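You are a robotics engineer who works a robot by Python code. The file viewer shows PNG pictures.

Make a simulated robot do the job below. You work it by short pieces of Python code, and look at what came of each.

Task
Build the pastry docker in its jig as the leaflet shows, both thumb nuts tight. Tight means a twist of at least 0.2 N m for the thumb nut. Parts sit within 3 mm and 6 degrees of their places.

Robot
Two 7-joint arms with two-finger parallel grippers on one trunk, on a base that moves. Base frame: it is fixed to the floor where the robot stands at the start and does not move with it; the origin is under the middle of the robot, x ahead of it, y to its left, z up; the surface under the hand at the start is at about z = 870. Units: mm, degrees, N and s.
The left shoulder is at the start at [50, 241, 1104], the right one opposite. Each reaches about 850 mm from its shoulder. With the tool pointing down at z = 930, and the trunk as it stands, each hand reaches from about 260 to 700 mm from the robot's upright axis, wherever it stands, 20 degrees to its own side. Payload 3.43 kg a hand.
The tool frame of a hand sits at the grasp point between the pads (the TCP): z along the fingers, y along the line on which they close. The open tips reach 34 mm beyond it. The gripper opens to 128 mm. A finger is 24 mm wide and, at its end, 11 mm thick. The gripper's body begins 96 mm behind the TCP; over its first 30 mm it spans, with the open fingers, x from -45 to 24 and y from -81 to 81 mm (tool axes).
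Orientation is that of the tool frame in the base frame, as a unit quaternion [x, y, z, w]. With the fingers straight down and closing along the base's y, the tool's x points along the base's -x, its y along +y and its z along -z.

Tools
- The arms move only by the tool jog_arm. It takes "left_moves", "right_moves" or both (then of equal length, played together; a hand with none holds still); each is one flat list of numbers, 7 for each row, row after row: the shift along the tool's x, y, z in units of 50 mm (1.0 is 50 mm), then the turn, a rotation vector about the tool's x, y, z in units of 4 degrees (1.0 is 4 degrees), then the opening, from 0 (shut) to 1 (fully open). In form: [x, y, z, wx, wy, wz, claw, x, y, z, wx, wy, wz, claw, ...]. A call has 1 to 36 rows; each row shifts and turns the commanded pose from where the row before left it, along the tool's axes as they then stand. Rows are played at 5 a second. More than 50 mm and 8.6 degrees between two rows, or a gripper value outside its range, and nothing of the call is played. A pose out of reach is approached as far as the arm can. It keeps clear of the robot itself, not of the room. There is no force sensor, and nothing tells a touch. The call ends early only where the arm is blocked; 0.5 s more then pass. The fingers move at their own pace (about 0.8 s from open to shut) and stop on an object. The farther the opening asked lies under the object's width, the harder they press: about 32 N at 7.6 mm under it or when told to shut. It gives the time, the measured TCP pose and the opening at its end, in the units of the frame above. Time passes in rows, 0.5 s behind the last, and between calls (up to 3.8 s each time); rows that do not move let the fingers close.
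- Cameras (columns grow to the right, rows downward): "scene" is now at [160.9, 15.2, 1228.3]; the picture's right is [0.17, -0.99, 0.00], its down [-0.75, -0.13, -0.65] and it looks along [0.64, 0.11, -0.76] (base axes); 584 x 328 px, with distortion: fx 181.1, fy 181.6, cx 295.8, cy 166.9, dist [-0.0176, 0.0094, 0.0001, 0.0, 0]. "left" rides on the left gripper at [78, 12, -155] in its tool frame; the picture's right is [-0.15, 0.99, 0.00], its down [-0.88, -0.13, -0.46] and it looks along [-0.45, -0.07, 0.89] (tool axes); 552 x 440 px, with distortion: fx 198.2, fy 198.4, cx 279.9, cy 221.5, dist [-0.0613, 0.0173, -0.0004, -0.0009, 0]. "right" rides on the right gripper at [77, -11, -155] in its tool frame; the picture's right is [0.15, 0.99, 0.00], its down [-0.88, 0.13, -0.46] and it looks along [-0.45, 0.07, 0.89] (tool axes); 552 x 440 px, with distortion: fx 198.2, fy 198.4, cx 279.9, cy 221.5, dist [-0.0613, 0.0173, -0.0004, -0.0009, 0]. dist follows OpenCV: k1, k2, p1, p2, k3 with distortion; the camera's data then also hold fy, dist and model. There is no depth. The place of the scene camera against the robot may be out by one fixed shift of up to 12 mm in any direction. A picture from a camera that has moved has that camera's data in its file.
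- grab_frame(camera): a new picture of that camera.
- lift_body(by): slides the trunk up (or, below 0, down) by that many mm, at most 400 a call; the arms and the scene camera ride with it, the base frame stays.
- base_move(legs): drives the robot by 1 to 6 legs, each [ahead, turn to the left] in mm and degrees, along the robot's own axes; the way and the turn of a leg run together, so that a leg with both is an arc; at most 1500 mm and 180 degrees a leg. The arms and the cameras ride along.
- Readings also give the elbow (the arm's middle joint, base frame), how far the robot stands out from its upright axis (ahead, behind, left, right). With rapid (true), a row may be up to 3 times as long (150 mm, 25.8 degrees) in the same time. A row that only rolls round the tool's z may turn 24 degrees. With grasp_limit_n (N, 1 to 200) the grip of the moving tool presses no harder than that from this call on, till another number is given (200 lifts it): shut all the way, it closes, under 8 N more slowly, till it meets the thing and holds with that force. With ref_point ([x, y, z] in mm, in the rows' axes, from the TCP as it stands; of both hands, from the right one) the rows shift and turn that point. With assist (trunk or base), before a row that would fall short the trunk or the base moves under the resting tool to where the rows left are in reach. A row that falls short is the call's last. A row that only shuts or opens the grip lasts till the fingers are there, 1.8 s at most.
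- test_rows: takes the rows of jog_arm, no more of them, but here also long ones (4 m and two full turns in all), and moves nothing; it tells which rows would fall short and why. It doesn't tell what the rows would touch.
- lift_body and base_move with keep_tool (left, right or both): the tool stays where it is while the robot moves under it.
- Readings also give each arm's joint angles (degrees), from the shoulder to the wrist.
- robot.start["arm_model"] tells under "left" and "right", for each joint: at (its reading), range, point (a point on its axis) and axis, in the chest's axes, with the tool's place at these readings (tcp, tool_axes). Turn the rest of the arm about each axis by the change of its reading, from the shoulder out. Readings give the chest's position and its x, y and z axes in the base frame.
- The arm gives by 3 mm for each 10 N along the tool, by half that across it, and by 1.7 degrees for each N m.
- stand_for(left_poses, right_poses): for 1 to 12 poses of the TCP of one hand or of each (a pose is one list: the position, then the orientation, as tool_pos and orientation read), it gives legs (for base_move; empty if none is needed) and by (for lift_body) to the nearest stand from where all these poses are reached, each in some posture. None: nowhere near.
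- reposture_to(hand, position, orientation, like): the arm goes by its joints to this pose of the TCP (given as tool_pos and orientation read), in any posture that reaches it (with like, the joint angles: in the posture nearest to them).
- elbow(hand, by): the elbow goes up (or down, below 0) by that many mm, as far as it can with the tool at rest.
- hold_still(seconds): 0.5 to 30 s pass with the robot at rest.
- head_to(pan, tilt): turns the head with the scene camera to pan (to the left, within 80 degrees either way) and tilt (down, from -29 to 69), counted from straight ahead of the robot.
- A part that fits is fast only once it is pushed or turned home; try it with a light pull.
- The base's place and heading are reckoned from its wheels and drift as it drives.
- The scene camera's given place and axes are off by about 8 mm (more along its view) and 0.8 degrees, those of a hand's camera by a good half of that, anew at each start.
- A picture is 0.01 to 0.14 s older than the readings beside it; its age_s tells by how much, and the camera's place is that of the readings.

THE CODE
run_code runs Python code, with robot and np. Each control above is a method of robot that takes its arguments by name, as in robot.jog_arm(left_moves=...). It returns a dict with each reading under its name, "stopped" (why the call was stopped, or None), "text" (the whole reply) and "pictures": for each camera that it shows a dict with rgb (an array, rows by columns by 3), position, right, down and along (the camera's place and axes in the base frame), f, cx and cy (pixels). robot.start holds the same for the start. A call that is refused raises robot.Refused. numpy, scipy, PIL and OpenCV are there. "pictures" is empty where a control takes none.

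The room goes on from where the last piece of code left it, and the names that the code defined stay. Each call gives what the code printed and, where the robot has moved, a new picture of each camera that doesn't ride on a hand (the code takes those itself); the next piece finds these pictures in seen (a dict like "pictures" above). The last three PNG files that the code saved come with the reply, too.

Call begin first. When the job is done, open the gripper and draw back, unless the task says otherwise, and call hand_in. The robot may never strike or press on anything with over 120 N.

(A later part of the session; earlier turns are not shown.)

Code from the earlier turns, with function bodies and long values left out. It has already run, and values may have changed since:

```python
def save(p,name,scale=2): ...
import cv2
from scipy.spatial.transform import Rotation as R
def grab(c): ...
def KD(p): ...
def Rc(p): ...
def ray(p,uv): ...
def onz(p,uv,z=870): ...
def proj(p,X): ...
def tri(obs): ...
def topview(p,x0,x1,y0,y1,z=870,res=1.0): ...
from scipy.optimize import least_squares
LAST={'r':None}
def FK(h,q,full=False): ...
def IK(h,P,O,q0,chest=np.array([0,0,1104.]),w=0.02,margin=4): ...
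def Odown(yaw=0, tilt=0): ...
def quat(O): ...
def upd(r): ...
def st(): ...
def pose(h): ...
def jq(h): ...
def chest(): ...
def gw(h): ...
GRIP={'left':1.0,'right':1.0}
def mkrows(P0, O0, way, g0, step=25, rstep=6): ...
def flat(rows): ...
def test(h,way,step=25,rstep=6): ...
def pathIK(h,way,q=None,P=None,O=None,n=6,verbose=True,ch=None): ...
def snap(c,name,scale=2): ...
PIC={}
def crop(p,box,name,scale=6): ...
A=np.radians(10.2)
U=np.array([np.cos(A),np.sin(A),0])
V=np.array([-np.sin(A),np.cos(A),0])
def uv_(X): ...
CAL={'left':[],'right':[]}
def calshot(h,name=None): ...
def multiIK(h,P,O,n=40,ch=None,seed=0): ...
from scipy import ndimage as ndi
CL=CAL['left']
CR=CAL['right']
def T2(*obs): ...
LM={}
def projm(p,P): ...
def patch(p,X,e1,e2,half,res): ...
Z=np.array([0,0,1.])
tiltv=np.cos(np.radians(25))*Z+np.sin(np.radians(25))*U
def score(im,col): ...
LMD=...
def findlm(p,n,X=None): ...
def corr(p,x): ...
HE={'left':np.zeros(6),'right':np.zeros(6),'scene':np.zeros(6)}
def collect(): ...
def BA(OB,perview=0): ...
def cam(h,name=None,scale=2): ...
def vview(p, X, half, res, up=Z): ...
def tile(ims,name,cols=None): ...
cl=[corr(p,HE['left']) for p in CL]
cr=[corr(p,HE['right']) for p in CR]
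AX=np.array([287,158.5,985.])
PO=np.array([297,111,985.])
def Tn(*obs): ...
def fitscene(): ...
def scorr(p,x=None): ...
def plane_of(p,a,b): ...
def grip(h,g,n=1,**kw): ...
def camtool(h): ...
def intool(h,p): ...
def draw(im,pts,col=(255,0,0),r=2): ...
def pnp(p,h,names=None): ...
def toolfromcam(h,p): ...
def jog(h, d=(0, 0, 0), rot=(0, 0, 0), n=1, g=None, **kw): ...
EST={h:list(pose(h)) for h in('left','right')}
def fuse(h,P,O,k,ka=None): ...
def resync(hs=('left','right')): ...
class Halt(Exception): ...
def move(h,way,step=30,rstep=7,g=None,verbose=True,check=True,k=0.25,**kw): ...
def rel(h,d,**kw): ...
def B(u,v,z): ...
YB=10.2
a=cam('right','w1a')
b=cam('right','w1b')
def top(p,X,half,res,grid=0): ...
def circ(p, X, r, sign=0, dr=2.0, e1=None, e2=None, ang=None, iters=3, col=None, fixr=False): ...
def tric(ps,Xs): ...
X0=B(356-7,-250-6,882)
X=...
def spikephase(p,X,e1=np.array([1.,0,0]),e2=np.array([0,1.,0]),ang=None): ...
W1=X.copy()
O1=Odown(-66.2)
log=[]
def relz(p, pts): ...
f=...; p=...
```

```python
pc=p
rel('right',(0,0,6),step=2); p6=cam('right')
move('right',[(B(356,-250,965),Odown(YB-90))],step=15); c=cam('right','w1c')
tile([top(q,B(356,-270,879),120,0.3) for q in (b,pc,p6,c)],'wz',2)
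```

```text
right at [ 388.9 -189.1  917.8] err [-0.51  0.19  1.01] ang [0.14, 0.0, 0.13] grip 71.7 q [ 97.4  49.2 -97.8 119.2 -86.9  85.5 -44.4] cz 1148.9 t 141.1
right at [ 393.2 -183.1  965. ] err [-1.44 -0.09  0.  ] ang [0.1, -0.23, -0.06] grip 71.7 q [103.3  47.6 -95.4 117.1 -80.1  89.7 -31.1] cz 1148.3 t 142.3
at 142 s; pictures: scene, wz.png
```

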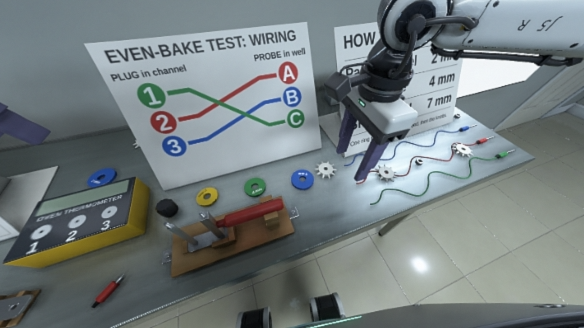

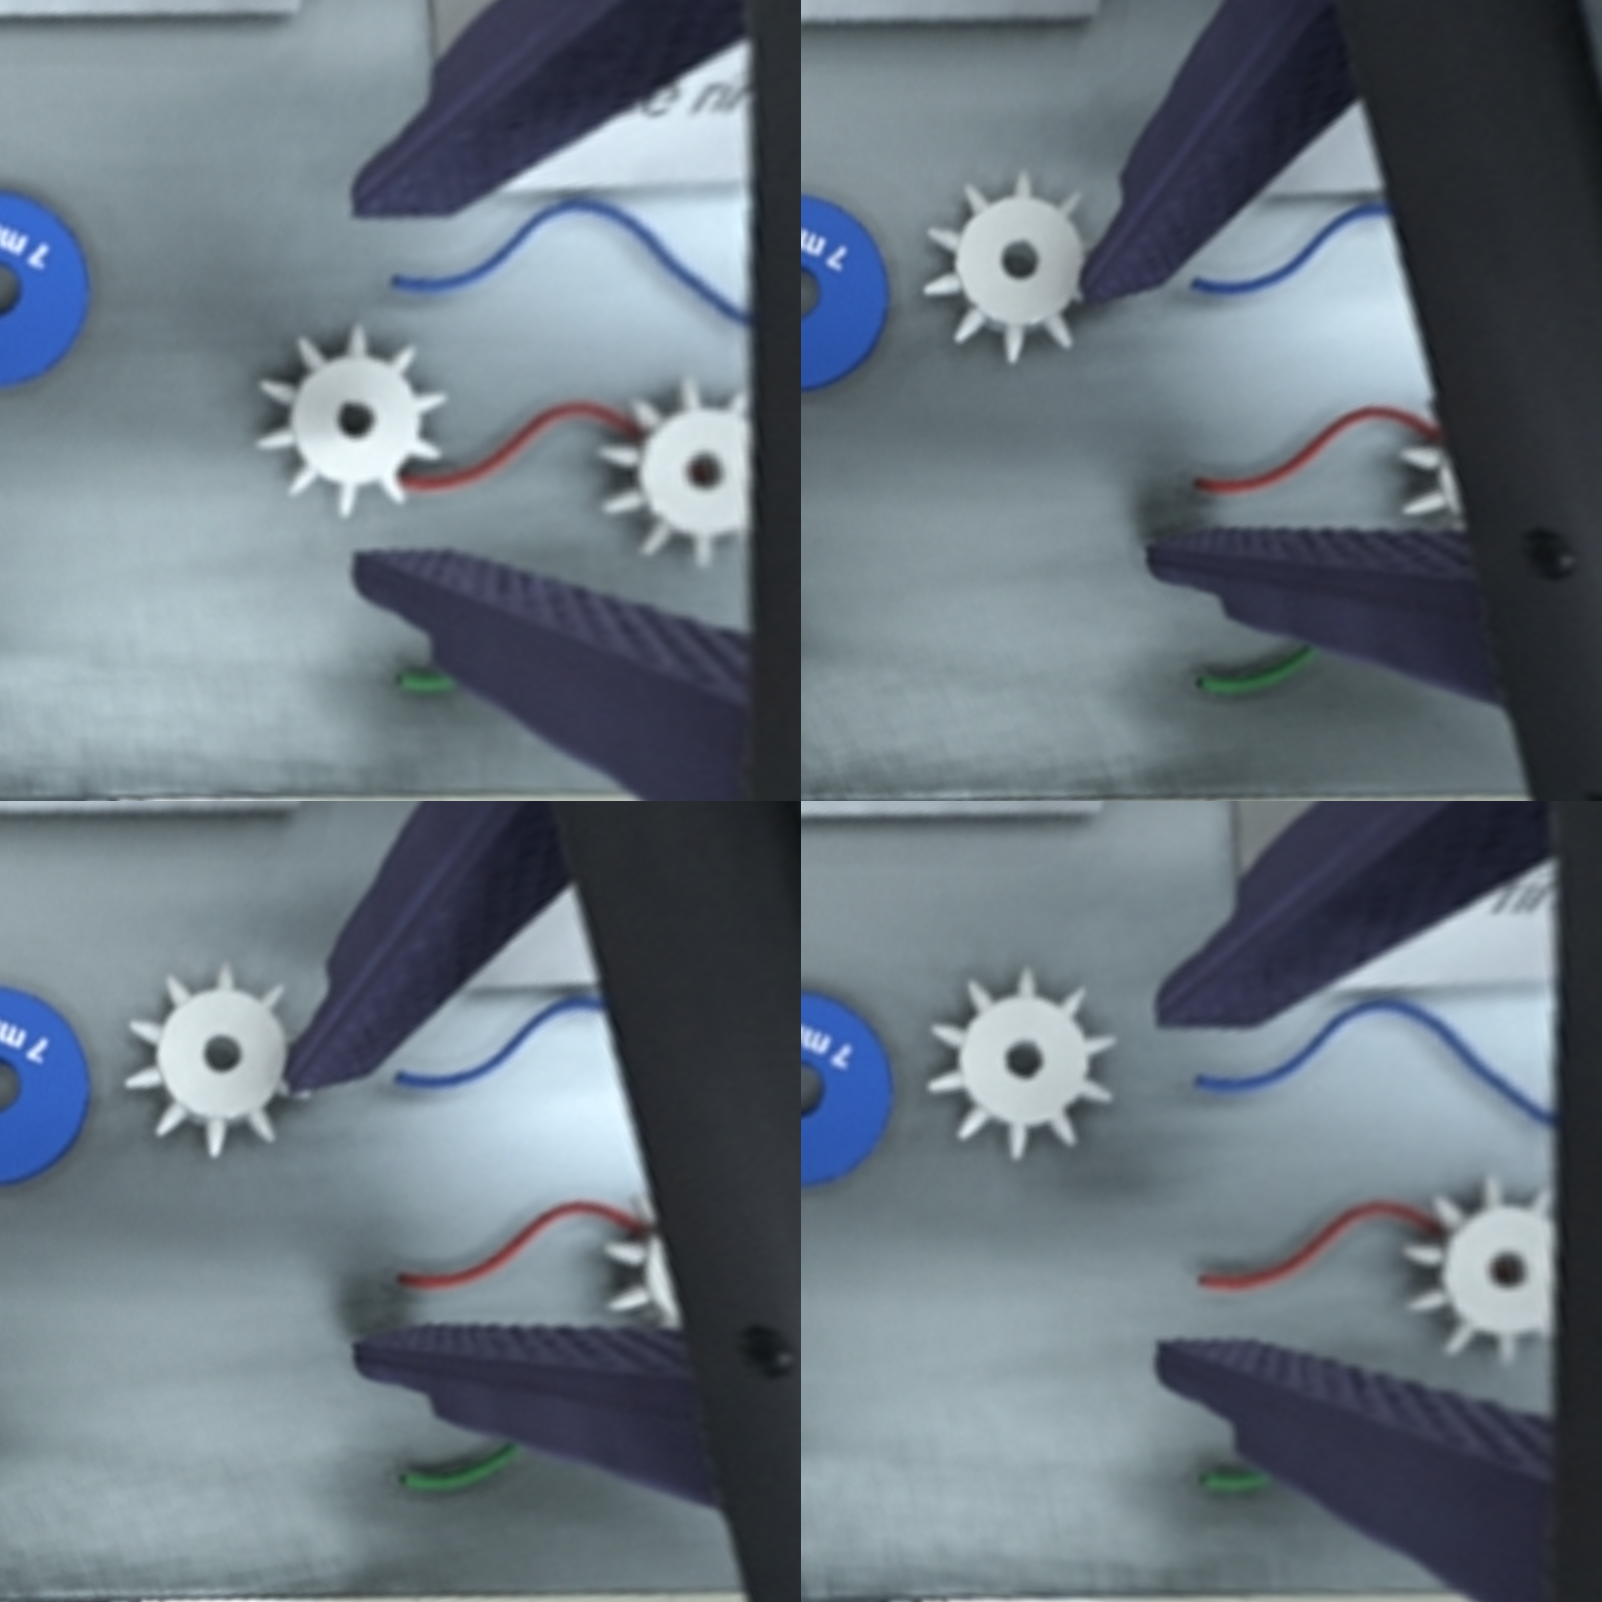

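```python
ZW=884.0
def findring(p,X0,rin,rout,search=40,res=0.4,e1=None,e2=None):
    e1=np.array([1.,0,0]) if e1 is None else e1; e2=np.array([0,1.,0]) if e2 is None else e2
    half=search+rout+2; im,ok,P=patch(p,np.array(X0,float),e1,e2,half,res); g=im.mean(2).astype('f4')
    n=int(rout/res); yy,xx=np.mgrid[-n:n+1,-n:n+1]; rr=np.hypot(xx,yy)*res
    ring=((rr>rin+0.8)&(rr<rout-0.5)).astype('f4'); hole=(rr<rin-0.8).astype('f4'); ring/=ring.sum(); hole/=hole.sum()
    mr=cv2.filter2D(g,-1,ring); sr=np.sqrt(np.clip(cv2.filter2D(g*g,-1,ring)-mr**2,0,None)); sc=mr-cv2.filter2D(g,-1,hole)-sr
    c=g.shape[0]//2; yy,xx=np.mgrid[:g.shape[0],:g.shape[1]]; sc[(np.hypot(xx-c,yy-c)*res>search)|~ok]=-1e9
    i,j=np.unravel_index(sc.argmax(),sc.shape); return P[i,j],float(sc.max())
def findwheel(p,X0,search=40):
    X0=np.array([X0[0],X0[1],ZW]); X,s=findring(p,X0,5.4,17,search); X,r,e=circ(p,X,5.3,1); ph,amp=spikephase(p,X-[0,0,4])
    print('wheel',X,uv_(X),'score',round(s),'r',round(r,2),'e',round(e,2),'phase',round(ph,1),round(amp,1)); return X,ph
W1,ph=findwheel(c,B(398,-217,ZW))
O1=Odown(ph+18-90)
move('right',[([W1[0],W1[1],950],O1)],g=0.58); findwheel(cam('right'),W1)
move('right',[([W1[0],W1[1],925],O1)],step=10); p=cam('right'); findwheel(p,W1); save(p,'w.png',2)
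```

```text
wheel [ 429.39 -142.23  884.  ] [ 397.42 -216.02  884.  ] score 135 r 5.29 e 0.1 phase 6.8 26.6
right at [ 429.9 -142.2  950.5] err [0.51 0.03 0.5 ] ang [-0.13, 0.22, 0.06] grip 73.8 q [ 99.9  37.5 -95.2 106.8 -82.   88.7 -45.9] cz 1148.3 t 143.5
wheel [ 428.96 -141.53  884.  ] [ 397.11 -215.26  884.  ] score 119 r 5.19 e 0.07 phase 6.9 25.1
right at [ 430.5 -142.8  926.5] err [ 1.11 -0.57  1.5 ] ang [-0.1, 0.06, -0.01] grip 73.8 q [ 97.5  37.6 -96.6 107.2 -84.8  86.4 -45.6] cz 1148.3 t 144.6
wheel [ 428.07 -141.06  884.  ] [ 396.32 -214.63  884.  ] score 97 r 5.24 e 0.09 phase 7.2 18.3
at 145 s; pictures: scene, w.png
```

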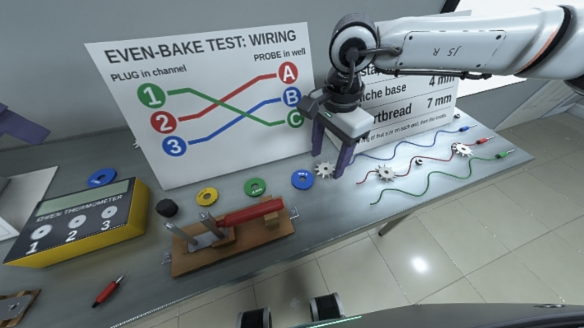

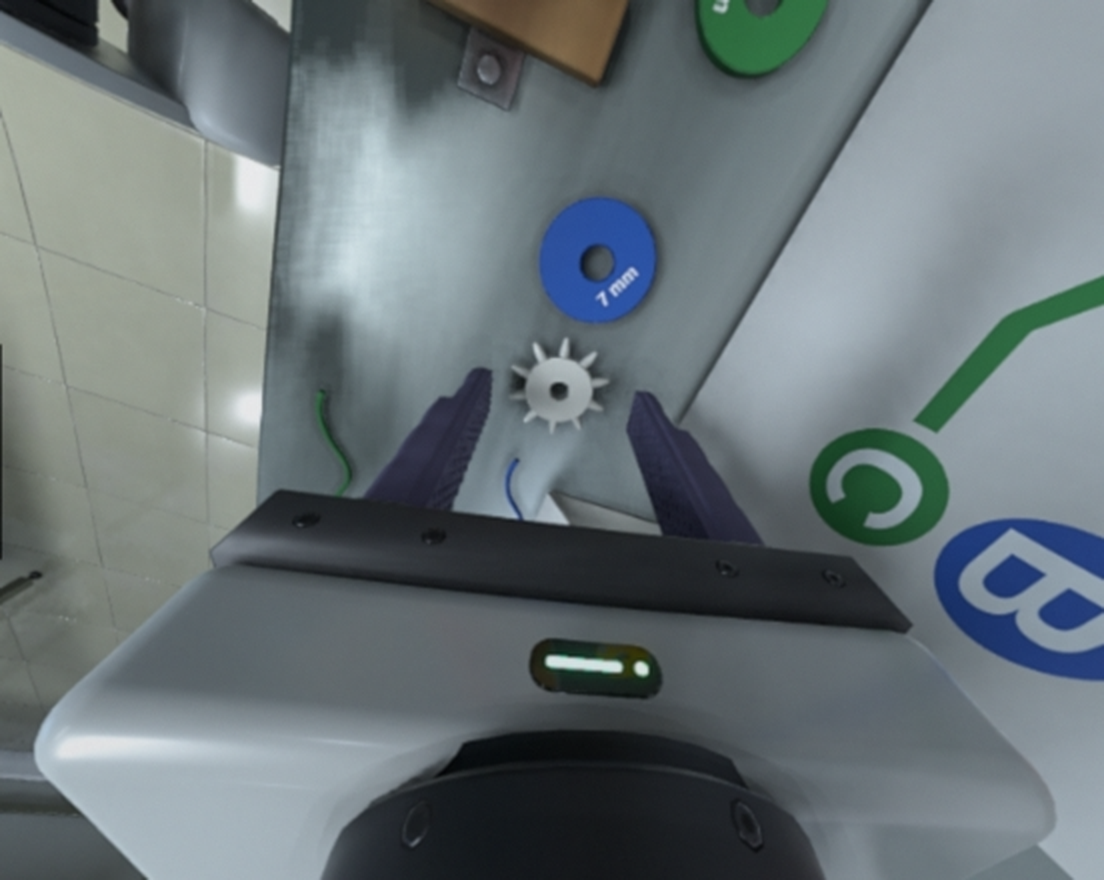

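```python
def intoolpt(h,p,X):
    P,O=toolfromcam(h,p); return O.T@(np.array(X)-P)
Wn,_=findwheel(cam('right'),W1,5); t=intoolpt('right',cam('right'),Wn); print('in tool',t)
O=EST['right'][1]; d=O@np.array([t[0],t[1]-0.9,0]); d[2]=0
rel('right',d); rel('right',(0,0,913-EST['right'][0][2]),step=6)
log=[]
for i in range(9):
    p=cam('right'); f=circ(p,Wn,5.2,1); fb=findlm(p,'B')
    log.append((EST['right'][0][2],pose('right')[0][2],toolfromcam('right',p)[0][2],*projm(p,f[0]),*fb[0]))
    print(np.array(log[-1]))
    if (i>1 and log[-1][2]-log[-1][0]>1.8 and abs(log[-1][4]-log[-3][4])<0.3) or i==8: break
    rel('right',(0,0,-1),verbose=False)
save(p,'w.png',2)
```

```text
wheel [ 428.08 -141.06  884.  ] [ 396.34 -214.64  884.  ] score 105 r 5.22 e 0.1 phase 7.2 19.8
in tool [ 0.98 -1.19 42.08]
right at [ 428.7 -141.4  925.6] err [1.34 0.96 0.23] ang [-0.01, 0.14, -0.0] grip 73.8 q [ 97.4  37.7 -96.6 107.7 -84.9  86.4 -45.2] cz 1148.3 t 145.1
right at [ 428.8 -142.1  914. ] err [1.44 0.26 1.  ] ang [-0.07, 0.05, -0.0] grip 73.8 q [ 96.2  37.9 -97.3 108.  -86.3  85.3 -45. ] cz 1148.3 t 146.0
[913.   914.   914.12 281.43 200.18 301.85 133.6 ]
[912.   913.1  912.62 281.36 200.45 301.91 133.64]
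[911.   910.1  911.4  281.28 201.13 301.97 133.64]
[910.   909.9  910.66 281.37 201.47 302.1  133.67]
[909.   909.   909.03 281.26 201.75 302.21 133.76]
[908.   906.6  908.2  280.65 202.84 301.51 134.87]
[907.   906.1  907.8  281.01 202.89 301.85 134.61]
[906.   905.7  905.6  280.98 203.31 302.03 134.7 ]
[905.   904.7  905.01 280.93 203.75 302.17 134.74]
at 150 s; pictures: scene, w.png
```

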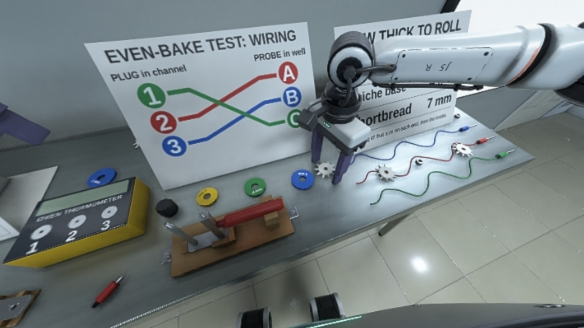

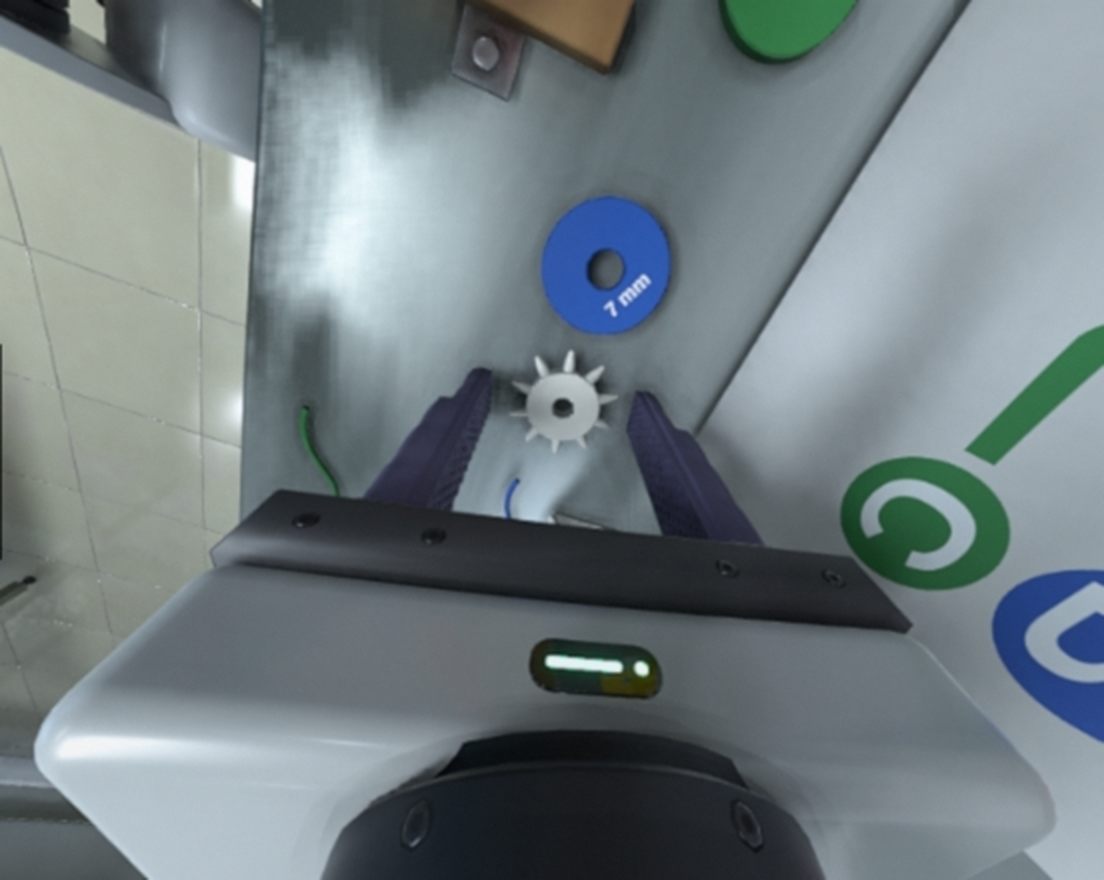

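```python
for i in range(5):
    rel('right',(0,0,-1),verbose=False)
    p=cam('right'); f=circ(p,Wn,5.2,1); fb=findlm(p,'B')
    log.append((EST['right'][0][2],pose('right')[0][2],toolfromcam('right',p)[0][2],*projm(p,f[0]),*fb[0]))
    print(np.array(log[-1]))
    if log[-1][2]-log[-1][0]>1.8: break
rel('right',(0,0,906-EST['right'][0][2]),step=2)
p=cam('right'); f=circ(p,Wn,5.2,1); print(projm(p,f[0]),toolfromcam('right',p)[0])
```

```text
[904.   903.5  904.54 280.96 204.15 302.33 134.91]
[903.   903.4  904.49 280.88 204.15 302.27 134.93]
[902.   903.3  903.79 281.09 204.05 302.48 134.87]
[901.   903.3  903.76 281.2  204.04 302.6  134.78]
right at [ 427.6 -141.8  905.9] err [ 0.24  0.56 -0.1 ] ang [0.02, -0.02, -0.1] grip 73.8 q [ 98.   37.7 -99.5 108.  -85.3  83.7 -45.2] cz 1140.4 t 153.1
[280.72 202.46] [ 428.59 -142.54  906.04]
at 153 s; pictures: scene
```

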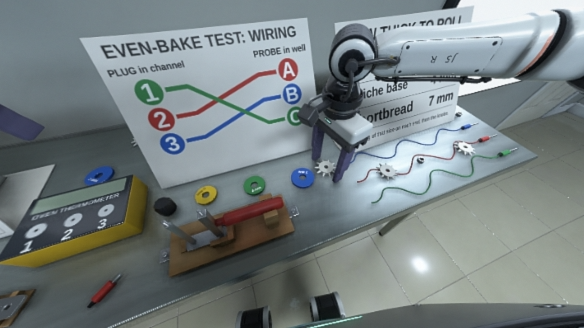

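```python
def uncorr(q,x):
    p=dict(q); M=Rc(q)@R.from_rotvec(x[3:6],degrees=True).as_matrix().T
    p['position']=q['position']-M@x[:3]; p['right'],p['down'],p['along']=M.T; return p
HE0={k:v.copy() for k,v in HE.items()}
nL,nR=len(CAL['left']),len(CAL['right'])
for k in ['j1','j2','l0','l1','l2','l4','l5']: CAL['left'].append(uncorr(PIC[k],HE0['left']))
for q in [a,b,c,pc,p,PIC['r1'],PIC['r2']]: CAL['right'].append(uncorr(q,HE0['right']))
OB=collect(); res,pv,sd=BA(OB,1); print(len(OB),np.sqrt((res**2).mean()),HE,sd[:12]); print(np.abs(pv).max(0),pv.std(0))
for n in LM: print(n,LM[n])
```

```text
164 0.07264985348848049 {'left': array([-2.21, -1.38, -5.72,  0.22, -0.63,  0.4 ]), 'right': array([-1.6 ,  6.11, -7.94, -0.38,  0.38, -0.19]), 'scene': array([0., 0., 0., 0., 0., 0.])} [0.31 0.35 0.55 0.05 0.04 0.04 0.27 0.41 0.54 0.06 0.04 0.05]
[0.67 0.79 0.6  0.17 0.1  0.1 ] [0.22 0.29 0.28 0.06 0.05 0.04]
Y [394.95 153.32 878.  ]
G [404.69  42.15 878.23]
B [408.25 -76.77 878.31]
B2 [492.15 423.74 878.18]
s3 [359.17 313.37 926.5 ]
s2 [348.6  362.23 926.37]
s1 [338.05 411.18 926.29]
c3 [487.08 207.33 960.05]
c2 [ 513.54  212.51 1006.74]
c1 [ 539.84  217.66 1053.74]
cC [542.41 -81.18 960.04]
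cB [ 568.79  -75.97 1007.12]
at 153 s; pictures: none, as the robot has not moved
```

```python
CAL_EXTRA={'left':CAL['left'][nL:],'right':CAL['right'][nR:]}
CAL={'left':CAL['left'][:nL],'right':CAL['right'][:nR]}
CT={h:camtool(h) for h in('left','right')}
for i in range(2): SE=fitscene()
def recorr(k,h): PIC[k]=corr(uncorr(PIC[k],HE0[h]),HE[h])
for k in ['j1','j2','l0','l1','l2','l3','l4','l5']: recorr(k,'left')
for k in ['r1','r2','w1a','w1b','w1c']: recorr(k,'right')
cl=[corr(p,HE['left']) for p in CL[:nL]]; cr=[corr(p,HE['right']) for p in CR[:nR]]
ZW=882.3
p=cam('right'); Wn,ph=findwheel(p,Wn,5); t0=intoolpt('right',p,Wn); print('before',t0)
print('grip',grip('right',0.3,2,grasp_limit_n=15))
p=intool('right',cam('right')); f=circ(p,t0,5.2,1); print('gripped',f)
rel('right',(0,0,40),step=10); p=intool('right',cam('right')); f=circ(p,f[0],5.2,1); print('lifted',f,gw('right')); print(circ(p,f[0],18.5,-1))
save(p,'w.png',2)
```

```text
left [  82.12   10.92 -160.15] [0.53 0.71 0.65]
right [  76.    -12.87 -165.48] [1.06 0.64 0.75]
67 [-1.67  0.78 14.41 -0.19 -0.11 -0.78 -7.74 -1.53 -1.24] 0.09145699128149984
67 [-1.67  0.79 14.41 -0.19 -0.11 -0.78 -7.74 -1.54 -1.25] 0.09261483003499218
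wheel [ 428.65 -141.88  882.3 ] [ 396.75 -215.54  882.3 ] score 109 r 5.3 e 0.08 phase 7.1 19.0
before [ 0.57  0.33 23.74]
grip 54.9
gripped (array([ 0.35,  0.21, 23.74]), np.float64(5.462461227259619), 0.07760607993530977)
right at [ 427.1 -141.   946.3] err [-0.26  1.36  0.3 ] ang [0.02, -0.02, -0.1] grip 54.9 q [101.7  37.9 -96.4 107.7 -81.   87.9 -45.5] cz 1140.4 t 156.1
lifted (array([ 0.51,  0.02, 23.74]), np.float64(5.6340554937790195), 0.08973662725382503) 54.9
(array([ 0.84,  0.04, 23.74]), np.float64(18.507181429220537), 0.14459245678421012)
at 156 s; pictures: scene, w.png
```

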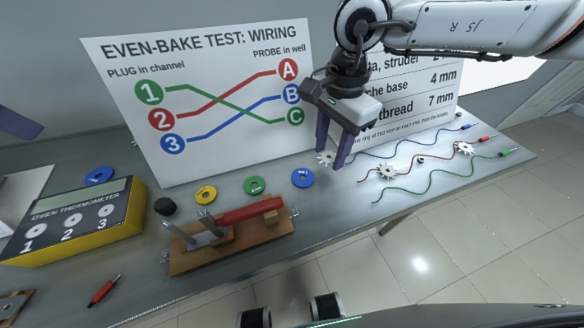

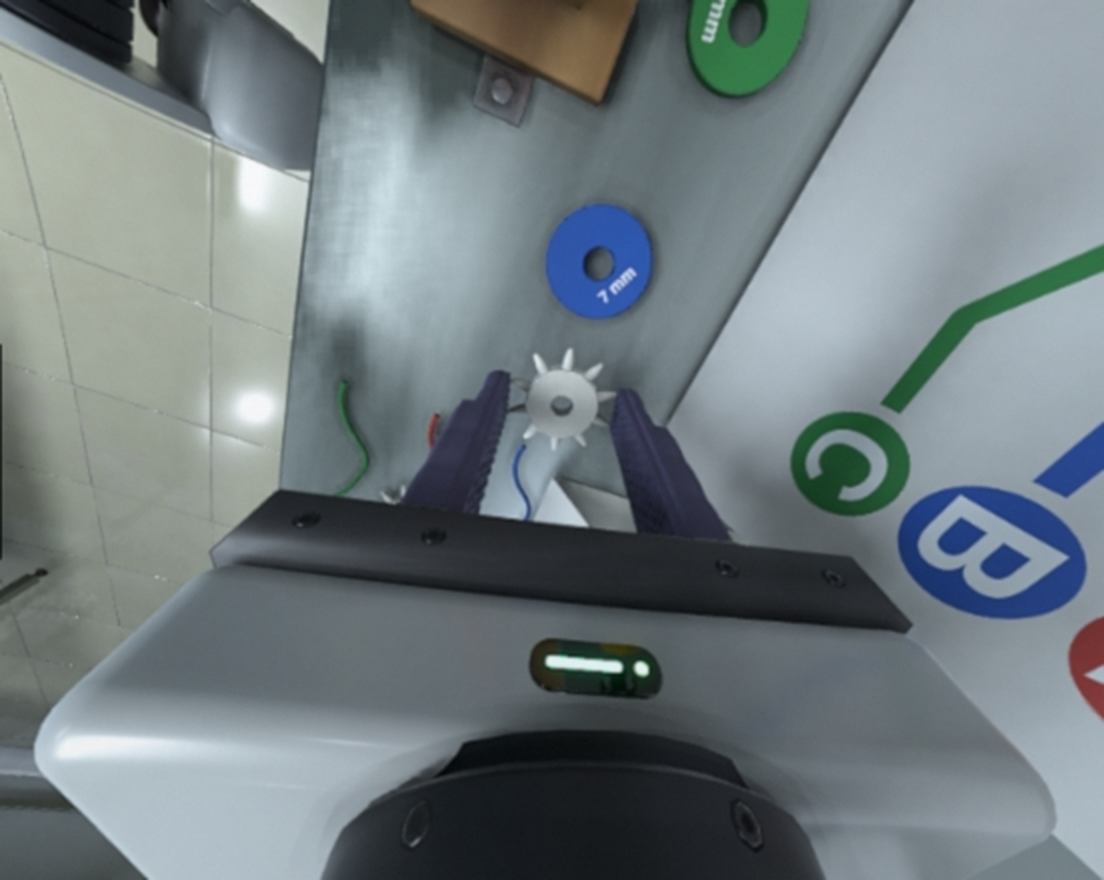

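```python
HELD={'right':np.array([0.55,0.05,23.7])}
def camL(h,name=None,names=None):
    p=cam(h); r=pnp(p,h,names); q=r[0] if r else p; q['n']=r[1] if r else 0
    if name: PIC[name]=q
    return q
robot.head_to(pan=25,tilt=50)
rel('right',(0,0,110))
JV=[]
for P,O in [(B(310,40,1050),Odown(YB-90)),(B(310,160,1045),Odown(YB-90,-5)),(B(370,85,1035),Odown(YB-180,20)),(B(330,50,1035),Odown(YB,15)),(B(310,30,1025),Odown(YB-90,-40))]:
    try: move('right',[(P,O)]); q=camL('right'); JV.append(q); print(q['n'],uv_(q['position']))
    except Halt as e: print(e)
def vplane(p,X,half,res):
    d=X-p['position']; d[2]=0; d/=np.linalg.norm(d); e1=np.cross(d,Z)
    im,ok,_=patch(p,X,e1,-Z,half,res); return np.ascontiguousarray(np.clip(im,0,255).astype('u1')),e1
tile([vview(q,(AX+PO)/2-[0,0,10],50,0.2)[0] for q in JV],'jz',3)
```

```text
right at [ 428.  -143.1 1058.2] err [ 0.64 -0.74  2.2 ] ang [0.09, 0.08, -0.1] grip 54.9 q [112.2  35.8 -90.  100.7 -69.7  99.2 -48.1] cz 1140.1 t 158.7
right at [ 296.8   92.9 1049.1] err [-1.22 -1.36 -0.9 ] ang [-0.01, 0.16, 0.1] grip 54.9 q [117.7  -2.9 -87.9  95.2 -62.3  88.1  -2.2] cz 1141.2 t 161.0
3 [ 296.91  115.61 1213.87]
right hand would fall short: row 1 (row 1: the arm would meet the robot's body; short by 41.0 mm and 2.0 degrees; no clear posture reaches the last pose from here; it does with the tool turned by [9.0, 12.0, 1.0] degrees about the base axes; with assist the robot looks for a place from which the rows are in reach)
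right hand would fall short: row 1 (row 1: the arm would meet the robot's body; short by 21.0 mm and 25.0 degrees; no clear posture reaches the last pose from here; it does with the tool turned by [14.0, 2.0, -5.0] degrees about the base axes; with assist the robot looks for a place from which the rows are in reach)
right at [ 316.   106.9 1034.8] err [ 0.07 -0.75 -0.2 ] ang [0.22, -0.33, -0.22] grip 54.9 q [112.8  -5.1 -84.2 102.5 -82.2  90.7 -81.4] cz 1141.2 t 164.2
4 [ 213.93   37.42 1174.65]
right at [ 299.   86. 1026.] err [-0.79  1.58  1.  ] ang [-0.21, -0.13, 0.3] grip 54.9 q [ 94.3  26.5 -82.2 121.2 -77.9  56.5  -6. ] cz 1146.7 t 167.7
6 [ 297.21  -15.77 1200.83]
at 168 s; pictures: scene, jz.png
```

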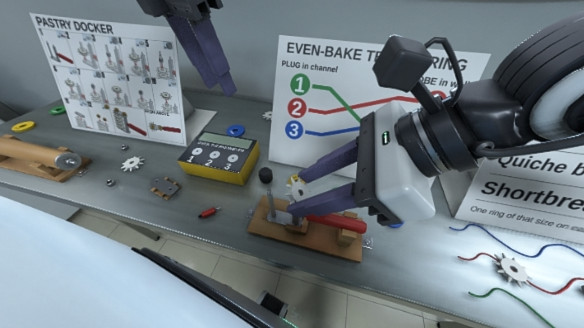

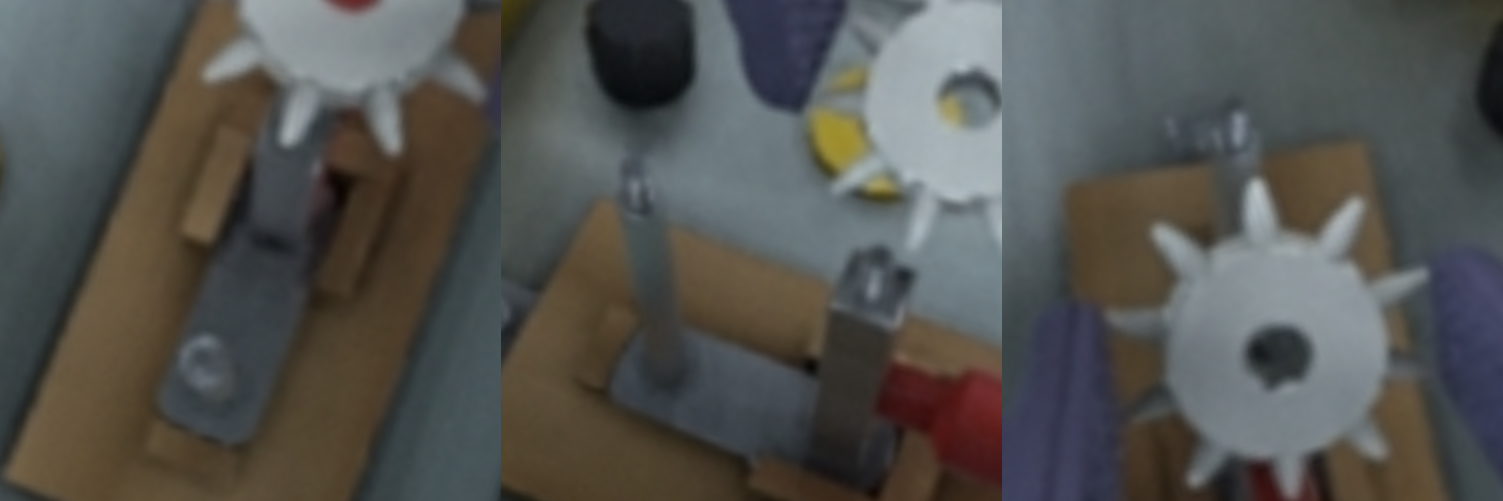

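```python
move('right',[(B(310,10,1080),Odown(YB-90,-40)),(B(360,-40,1080),Odown(YB-90,-10))])
def base(legs,**kw):
    r=upd(robot.base_move(legs=legs,**kw)); resync(); print('base',r['robot x, y, heading'],r['stands out'],'t',r['time_s']); return r
r=base([[-70,0],[0,10]]); print(r['text'])
robot.head_to(pan=5,tilt=48)
def reloc(pics,apply=True,names=None):
    # rigid floor-plane shift that takes the map into the present (drifted) base frame
    global U,V,A,YB,AX,PO,tiltv
    ob=[(p,n,f[0]) for p in pics for n in (names or LMD) for f in [findlm(p,n)] if f]
    c0=np.mean([LM[n] for _,n,_ in ob],0)
    def T(x,X): return R.from_euler('z',x[2],degrees=True).apply(X-c0)+c0+[x[0],x[1],0]
    s=least_squares(lambda x:np.concatenate([projm(p,T(x,LM[n]))-uv for p,n,uv in ob]),np.zeros(3),loss='soft_l1',f_scale=0.5)
    print('reloc',len(ob),s.x,'rms px',np.sqrt((s.fun**2).mean()).round(2))
    if apply: shiftmap(lambda X:T(s.x,X),s.x[2])
    return s.x
ORG=np.zeros(3); MAP={}
def shiftmap(T,ang):
    global U,V,A,YB,AX,PO,tiltv,ORG
    for n in LM: LM[n]=T(LM[n])
    for n in MAP: MAP[n]=T(MAP[n])
    AX=T(AX); PO=T(PO); ORG=T(ORG); YB+=ang; A=np.radians(YB); U=np.array([np.cos(A),np.sin(A),0]); V=np.array([-np.sin(A),np.cos(A),0])
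def B(u,v,z): return ORG+u*U+v*V+z*Z
def uv_(X): X=np.array(X)-ORG; return np.array([X@U,X@V,X[2]])
move('left',[(B(340,200,1100),Odown(YB+150,-10))])
pl=cam('left'); pr=cam('right'); ps=scorr(grab('scene'))
for q in (pl,pr,ps): reloc([q],False)
save(pl,'w.png',2)
```

```text
right at [ 364.2   23.1 1080.8] err [ 2.81 -1.28  0.8 ] ang [-0.07, 0.07, 0.15] grip 54.9 q [110.7  16.2 -82.6  99.2 -65.4  89.7 -14. ] cz 1146.6 t 169.6
base [-70.2, 1.7, 10.1] [468.0, 280.0, 587.0, 363.0] t 171.6
time_s: 171.6
left_tool_pos: [269.2, 393.4, 1111.2]
left_orientation: [0.996, 0.001, 0.085, 0.001]
left_grip_width: 45.3
left_joint angles: [132.8, 68.3, -102.7, 110.6, -70.8, 101.6, 33.6]
left_elbow: [-10.2, 539.3, 1234.6]
right_tool_pos: [284.6, 86.0, 1080.5]
right_orientation: [0.569, 0.818, 0.05, -0.072]
right_grip_width: 54.9
right_joint angles: [110.7, 16.3, -82.5, 99.4, -65.5, 89.6, -13.9]
right_elbow: [312.3, -248.3, 1253.3]
trunk travel left (down, up): [-318.0, 83.0]
robot x, y, heading: [-70.2, 1.7, 10.1]
stands out: [468.0, 280.0, 587.0, 363.0]
chest position: [-67.4, -0.1, 1147.2]
chest axes: [[0.9849, 0.1731, 0.0001], [-0.1731, 0.9849, 0.0], [-0.0001, 0.0, 1.0]]
head pan, tilt: [25.1, 50.0]
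left at [ 299.3  255.7 1098.8] err [ 0.09 -1.35 -1.2 ] ang [0.21, -0.05, 0.18] grip 45.3 q [126.9  49.8 -98.7 113.  -66.3  90.7  33.6] cz 1148.2 t 174.3
reloc 8 [2.85 0.39 0.07] rms px 0.07
reloc 5 [2.06 0.53 0.12] rms px 0.19
reloc 10 [1.07 0.82 0.03] rms px 0.1
at 174 s; pictures: scene, w.png
```

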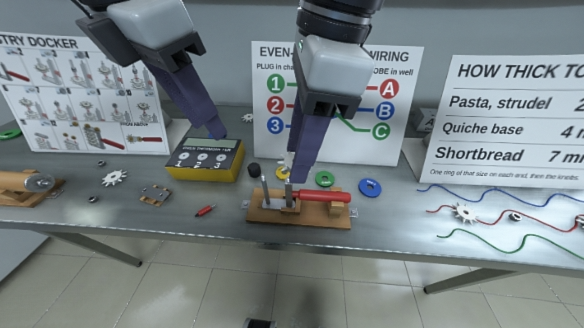

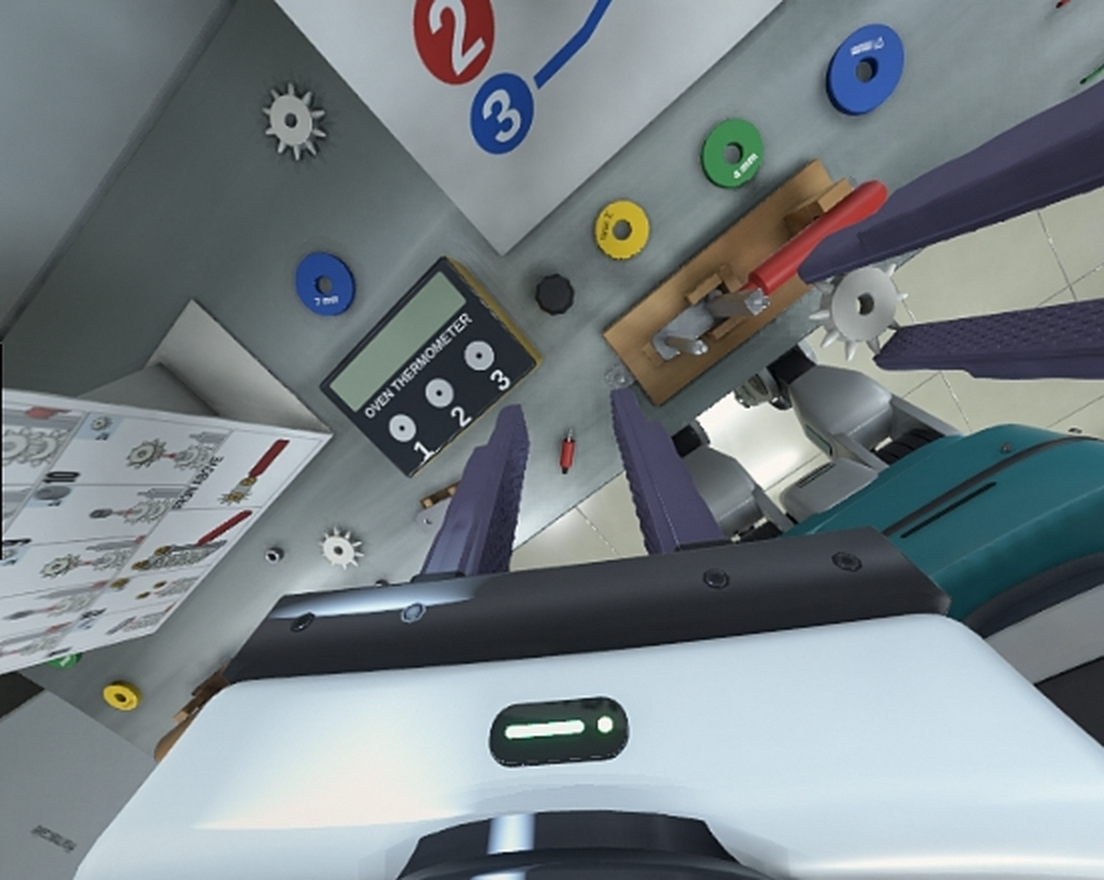

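```python
AX0,PO0=AX.copy(),PO.copy(); LM0={k:v.copy() for k,v in LM.items()}
reloc([pl,pr])
def chestR(): return np.array(LAST['r']['chest axes'],float).T
_IK=IK
def IK(h,P,O,q0,chest_=None,w=0.02,margin=4,Rm=None):
    Rm=chestR() if Rm is None else Rm; c=chest() if chest_ is None else chest_
    return _IK(h,Rm.T@(np.array(P,float)-c),Rm.T@O,q0,np.zeros(3),w,margin)
def pathIK(h,way,q=None,n=6,ch=None):
    q=jq(h) if q is None else q; P,O=EST[h]; ch=chest() if ch is None else ch
    for P1,O1 in way:
        P1=np.array(P1,float); rv=R.from_matrix(O.T@O1).as_rotvec(); worst=0
        for k in range(1,n+1):
            q,e,ea=IK(h,P+(P1-P)*k/n,O@R.from_rotvec(rv*k/n).as_matrix(),q,ch); worst=max(worst,e)
        pts=FK(h,q,True)[2]@chestR().T+ch
        print(uv_(P1).round(),'q',q.round(),'err',round(worst,1),'elbow',uv_(pts[3]).round(),'wrist',uv_(pts[5]).round())
        P,O=P1,O1
    return q
move('right',[(B(350,-200,1080),Odown(YB-90,-10))])
JL=[]
ways=[(B(310,110,1045),Odown(YB+180,0)),(B(315,170,1000),Odown(YB+90,10)),(B(315,150,1020),Odown(YB+90,-45)),(B(270,110,1040),Odown(YB+180,-45)),(B(330,110,1045),Odown(YB+45,0)),(B(330,110,1045),Odown(YB+0,10))]
pathIK('left',ways)
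```

```text
reloc 13 [2.6  0.44 0.1 ] rms px 0.2
right at [ 384.6 -134.4 1081. ] err [1.45 0.09 1.  ] ang [0.17, 0.17, 0.06] grip 54.9 q [108.2  52.  -82.4 103.6 -67.2 100.  -33.7] cz 1145.9 t 176.5
[ 310.  110. 1045.] q [ 125.   31. -104.  110.  -61.   85.   74.] err 0.0 elbow [ 212.  394. 1299.] wrist [ 310.  110. 1281.]
[ 315.  170. 1000.] q [ 114.   35. -101.  114.  -73.   95.  -14.] err 0.0 elbow [ 225.  415. 1251.] wrist [ 315.  129. 1232.]
[ 315.  150. 1020.] q [ 97.  69. -90. 119. -54.  61. -46.] err 0.0 elbow [ 110.  535. 1161.] wrist [ 315.  317. 1187.]
[ 270.  110. 1040.] q [ 106.   21.  -81.  140. -105.  111.  116.] err 46.3 elbow [ 267.  342. 1230.] wrist [ 131.   74. 1225.]
[ 330.  110. 1045.] q [ 96.  29. -71. 106. -79. 109. -55.] err 29.1 elbow [ 261.  384. 1179.] wrist [ 330.  110. 1281.]
[ 330.  110. 1045.] q [ 95.  30. -70. 114. -86. 108. -96.] err 0.0 elbow [ 257.  392. 1178.] wrist [ 289.  110. 1277.]
at 176 s; pictures: scene
```

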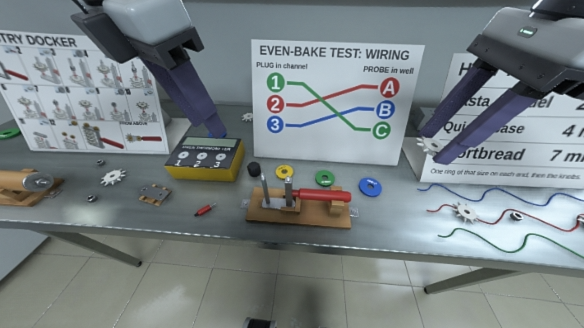

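```python
ways=[(B(310,85,1045),Odown(YB+180,0)),(B(312,130,1045),Odown(YB+90,0)),(B(312,150,990),Odown(YB+90,0)),(B(315,150,1020),Odown(YB+90,-45)),(B(330,110,1060),Odown(YB+45,0)),(B(330,90,1045),Odown(YB+0,10)),(B(312,130,1060),Odown(YB+90,-10))]
GRIP['left']=1.0
for i,w in enumerate(ways):
    move('left',[w])
    if i in(0,2,3,5): q=camL('left'); JL.append(q); print(q['n'],uv_(q['position']))
def gridim(im,half,res,step=5):
    im=np.ascontiguousarray(im); n=im.shape[0]
    for s_ in np.arange(-(half//step)*step,half+1e-6,step):
        k=int(round((s_+half)/res)); col=(255,0,0) if abs(s_)<1e-6 else (255,255,0)
        cv2.line(im,(k,0),(k,8),col,1); cv2.line(im,(0,k),(8,k),col,1); cv2.line(im,(k,n-8),(k,n),col,1); cv2.line(im,(n-8,k),(n,k),col,1)
    return im
def stretch(im,lo=0.5,hi=99.7):
    a,b=np.percentile(im,[lo,hi]); return np.clip((im.astype('f4')-a)/(b-a)*255,0,255).astype('u1')
tile([gridim(stretch(vview(q,X,16,0.08,up=U if abs((q['position']-X)@V)>abs((q['position']-X)@U) else V)[0]),16,0.08) for X in (AX,PO) for q in JL],'jz',4)
```

```text
left at [ 292.   139.9 1045.7] err [-0.83  1.13  0.7 ] ang [0.0, 0.0, -0.09] grip 128.0 q [ 124.9   26.1 -104.5  107.5  -59.7   83.2   75.7] cz 1146.9 t 178.0
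6 [ 392.56   74.83 1205.32]
left at [ 287.4  184.9 1044.9] err [ 0.65  1.5  -0.1 ] ang [-0.07, -0.09, 0.09] grip 128.0 q [115.2  35.7 -93.5 111.1 -67.   93.1 -14.3] cz 1145.6 t 181.1
left at [282.2 203.1 989.4] err [-0.98  0.02 -0.6 ] ang [-0.07, -0.09, 0.0] grip 128.0 q [109.8  40.  -97.  116.5 -74.   88.6 -14.2] cz 1145.6 t 182.0
4 [ 302.24   68.23 1150.66]
left at [ 286.8  203.7 1020.5] err [0.67 0.09 0.5 ] ang [-0.27, 0.04, 0.04] grip 128.0 q [ 93.3  69.2 -86.1 119.3 -54.6  61.5 -45.9] cz 1148.6 t 183.9
6 [ 306.06  204.89 1191.76]
left at [ 308.6  168.6 1059.4] err [ 0.56  1.66 -0.6 ] ang [-0.0, 0.26, -0.17] grip 128.0 q [112.5  30.4 -89.2 103.7 -67.9  97.3 -60. ] cz 1146.1 t 186.1
left at [ 311.5  147.3 1045. ] err [-0.11  0.04  0.  ] ang [0.17, -0.24, -0.15] grip 128.0 q [109.9  29.  -86.6 112.5 -79.   94.4 -95.7] cz 1145.6 t 187.8
4 [ 223.34   99.22 1188.01]
left at [ 286.6  183.8 1059.7] err [-0.15  0.4  -0.3 ] ang [0.06, -0.04, 0.37] grip 128.0 q [114.5  42.6 -90.9 113.  -64.2  87.6 -17.5] cz 1147.0 t 190.9
at 191 s; pictures: scene, jz.png
```

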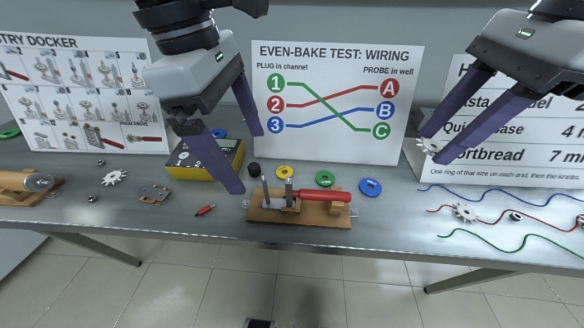

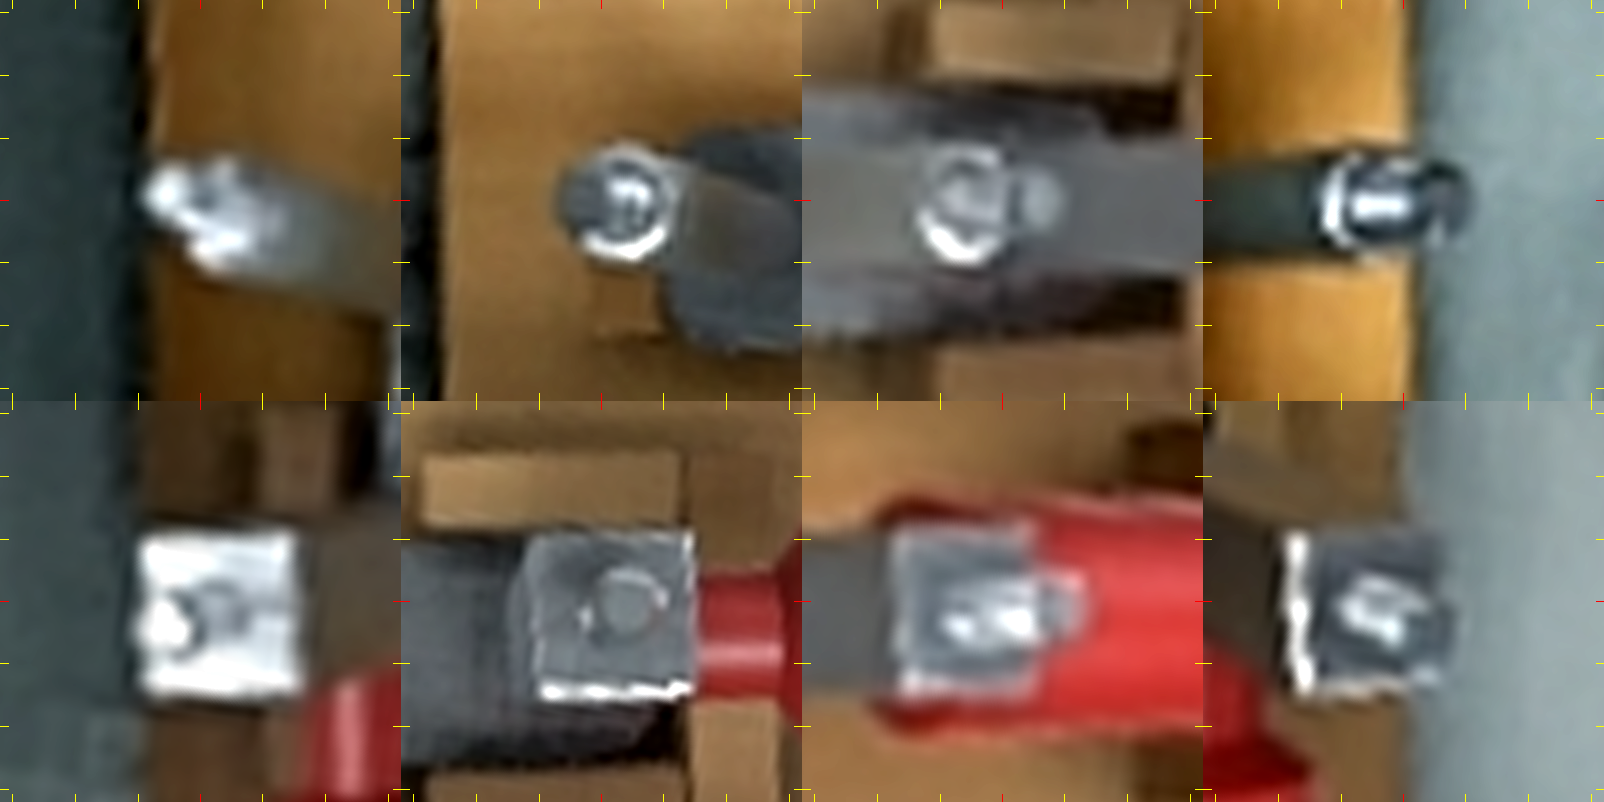

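```python
def upsel(q,X): return U if abs((q['position']-X)@V)>abs((q['position']-X)@U) else V
def trv(X,picks,half=16,res=0.08,views=JL):
    obs=[]
    for q,uv in zip(views,picks):
        if uv is None: continue
        _,e1,e2=vview(q,X,2,1,up=upsel(q,X)); Pt=X+(uv[0]*res-half)*e1+(uv[1]*res-half)*e2; obs.append((q,projm(q,Pt)))
    Y,e=tri(obs); print(uv_(Y),e); return Y
axT=trv(AX,[(165,191),(187,201),(236,202),(243,203)]); axS=trv(AX,[(222,215),(225,203),(161,203),(167,205)])
poT=trv(PO,[(170,221),(227,199),(260,205),(222,229)]); poS=trv(PO,[(219,212),(212,215),(161,211),(164,210)])
def overlay(q,X,half,res,curves,up=None,st_=True):
    up=upsel(q,X) if up is None else up
    im,e1,e2=vview(q,X,half,res,up); im=np.ascontiguousarray(stretch(im) if st_ else im); d=np.cross(e1,e2); o=q['position']
    for c,col in curves:
        c=np.array(c); t=((X-o)@d)/((c-o)@d); w=o+(c-o)*t[:,None]-X
        pts=np.c_[(w@e1+half)/res,(w@e2+half)/res]
        for x,y in pts: cv2.circle(im,(int(x),int(y)),1,col,-1)
    return im
def circle(X,r,n=24,e1=np.array([1.,0,0]),e2=np.array([0,1.,0])): 
    t=np.linspace(0,2*np.pi,n,endpoint=False); return X+r*(np.cos(t)[:,None]*e1+np.sin(t)[:,None]*e2)
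RED=(255,0,0);GRN=(0,255,0);CY=(0,255,255)
def axmodel(X,zs,zt): 
    X=np.array([X[0],X[1],0]); return [(circle(X+Z*zt,2.4),RED),(circle(X+Z*zs,5),GRN),(circle(X+Z*890,5),CY),(circle(X+Z*935,5),CY)]
tile([overlay(q,axS-Z*35,35,0.175,axmodel((axT+axS)/2,axS[2],axT[2])) for q in JL+[JV[0],JV[1]]],'jz',3)
```

```text
[310.42 104.95 992.12] [0.15, 0.45, 0.52, 0.66]
[310.37 104.9  978.01] [0.49, 0.38, 0.42, 0.19]
[311.53  55.2  990.77] [0.21, 0.3, 0.2, 0.27]
[311.27  55.13 978.18] [0.13, 0.16, 0.47, 0.61]
at 191 s; pictures: jz.png
```

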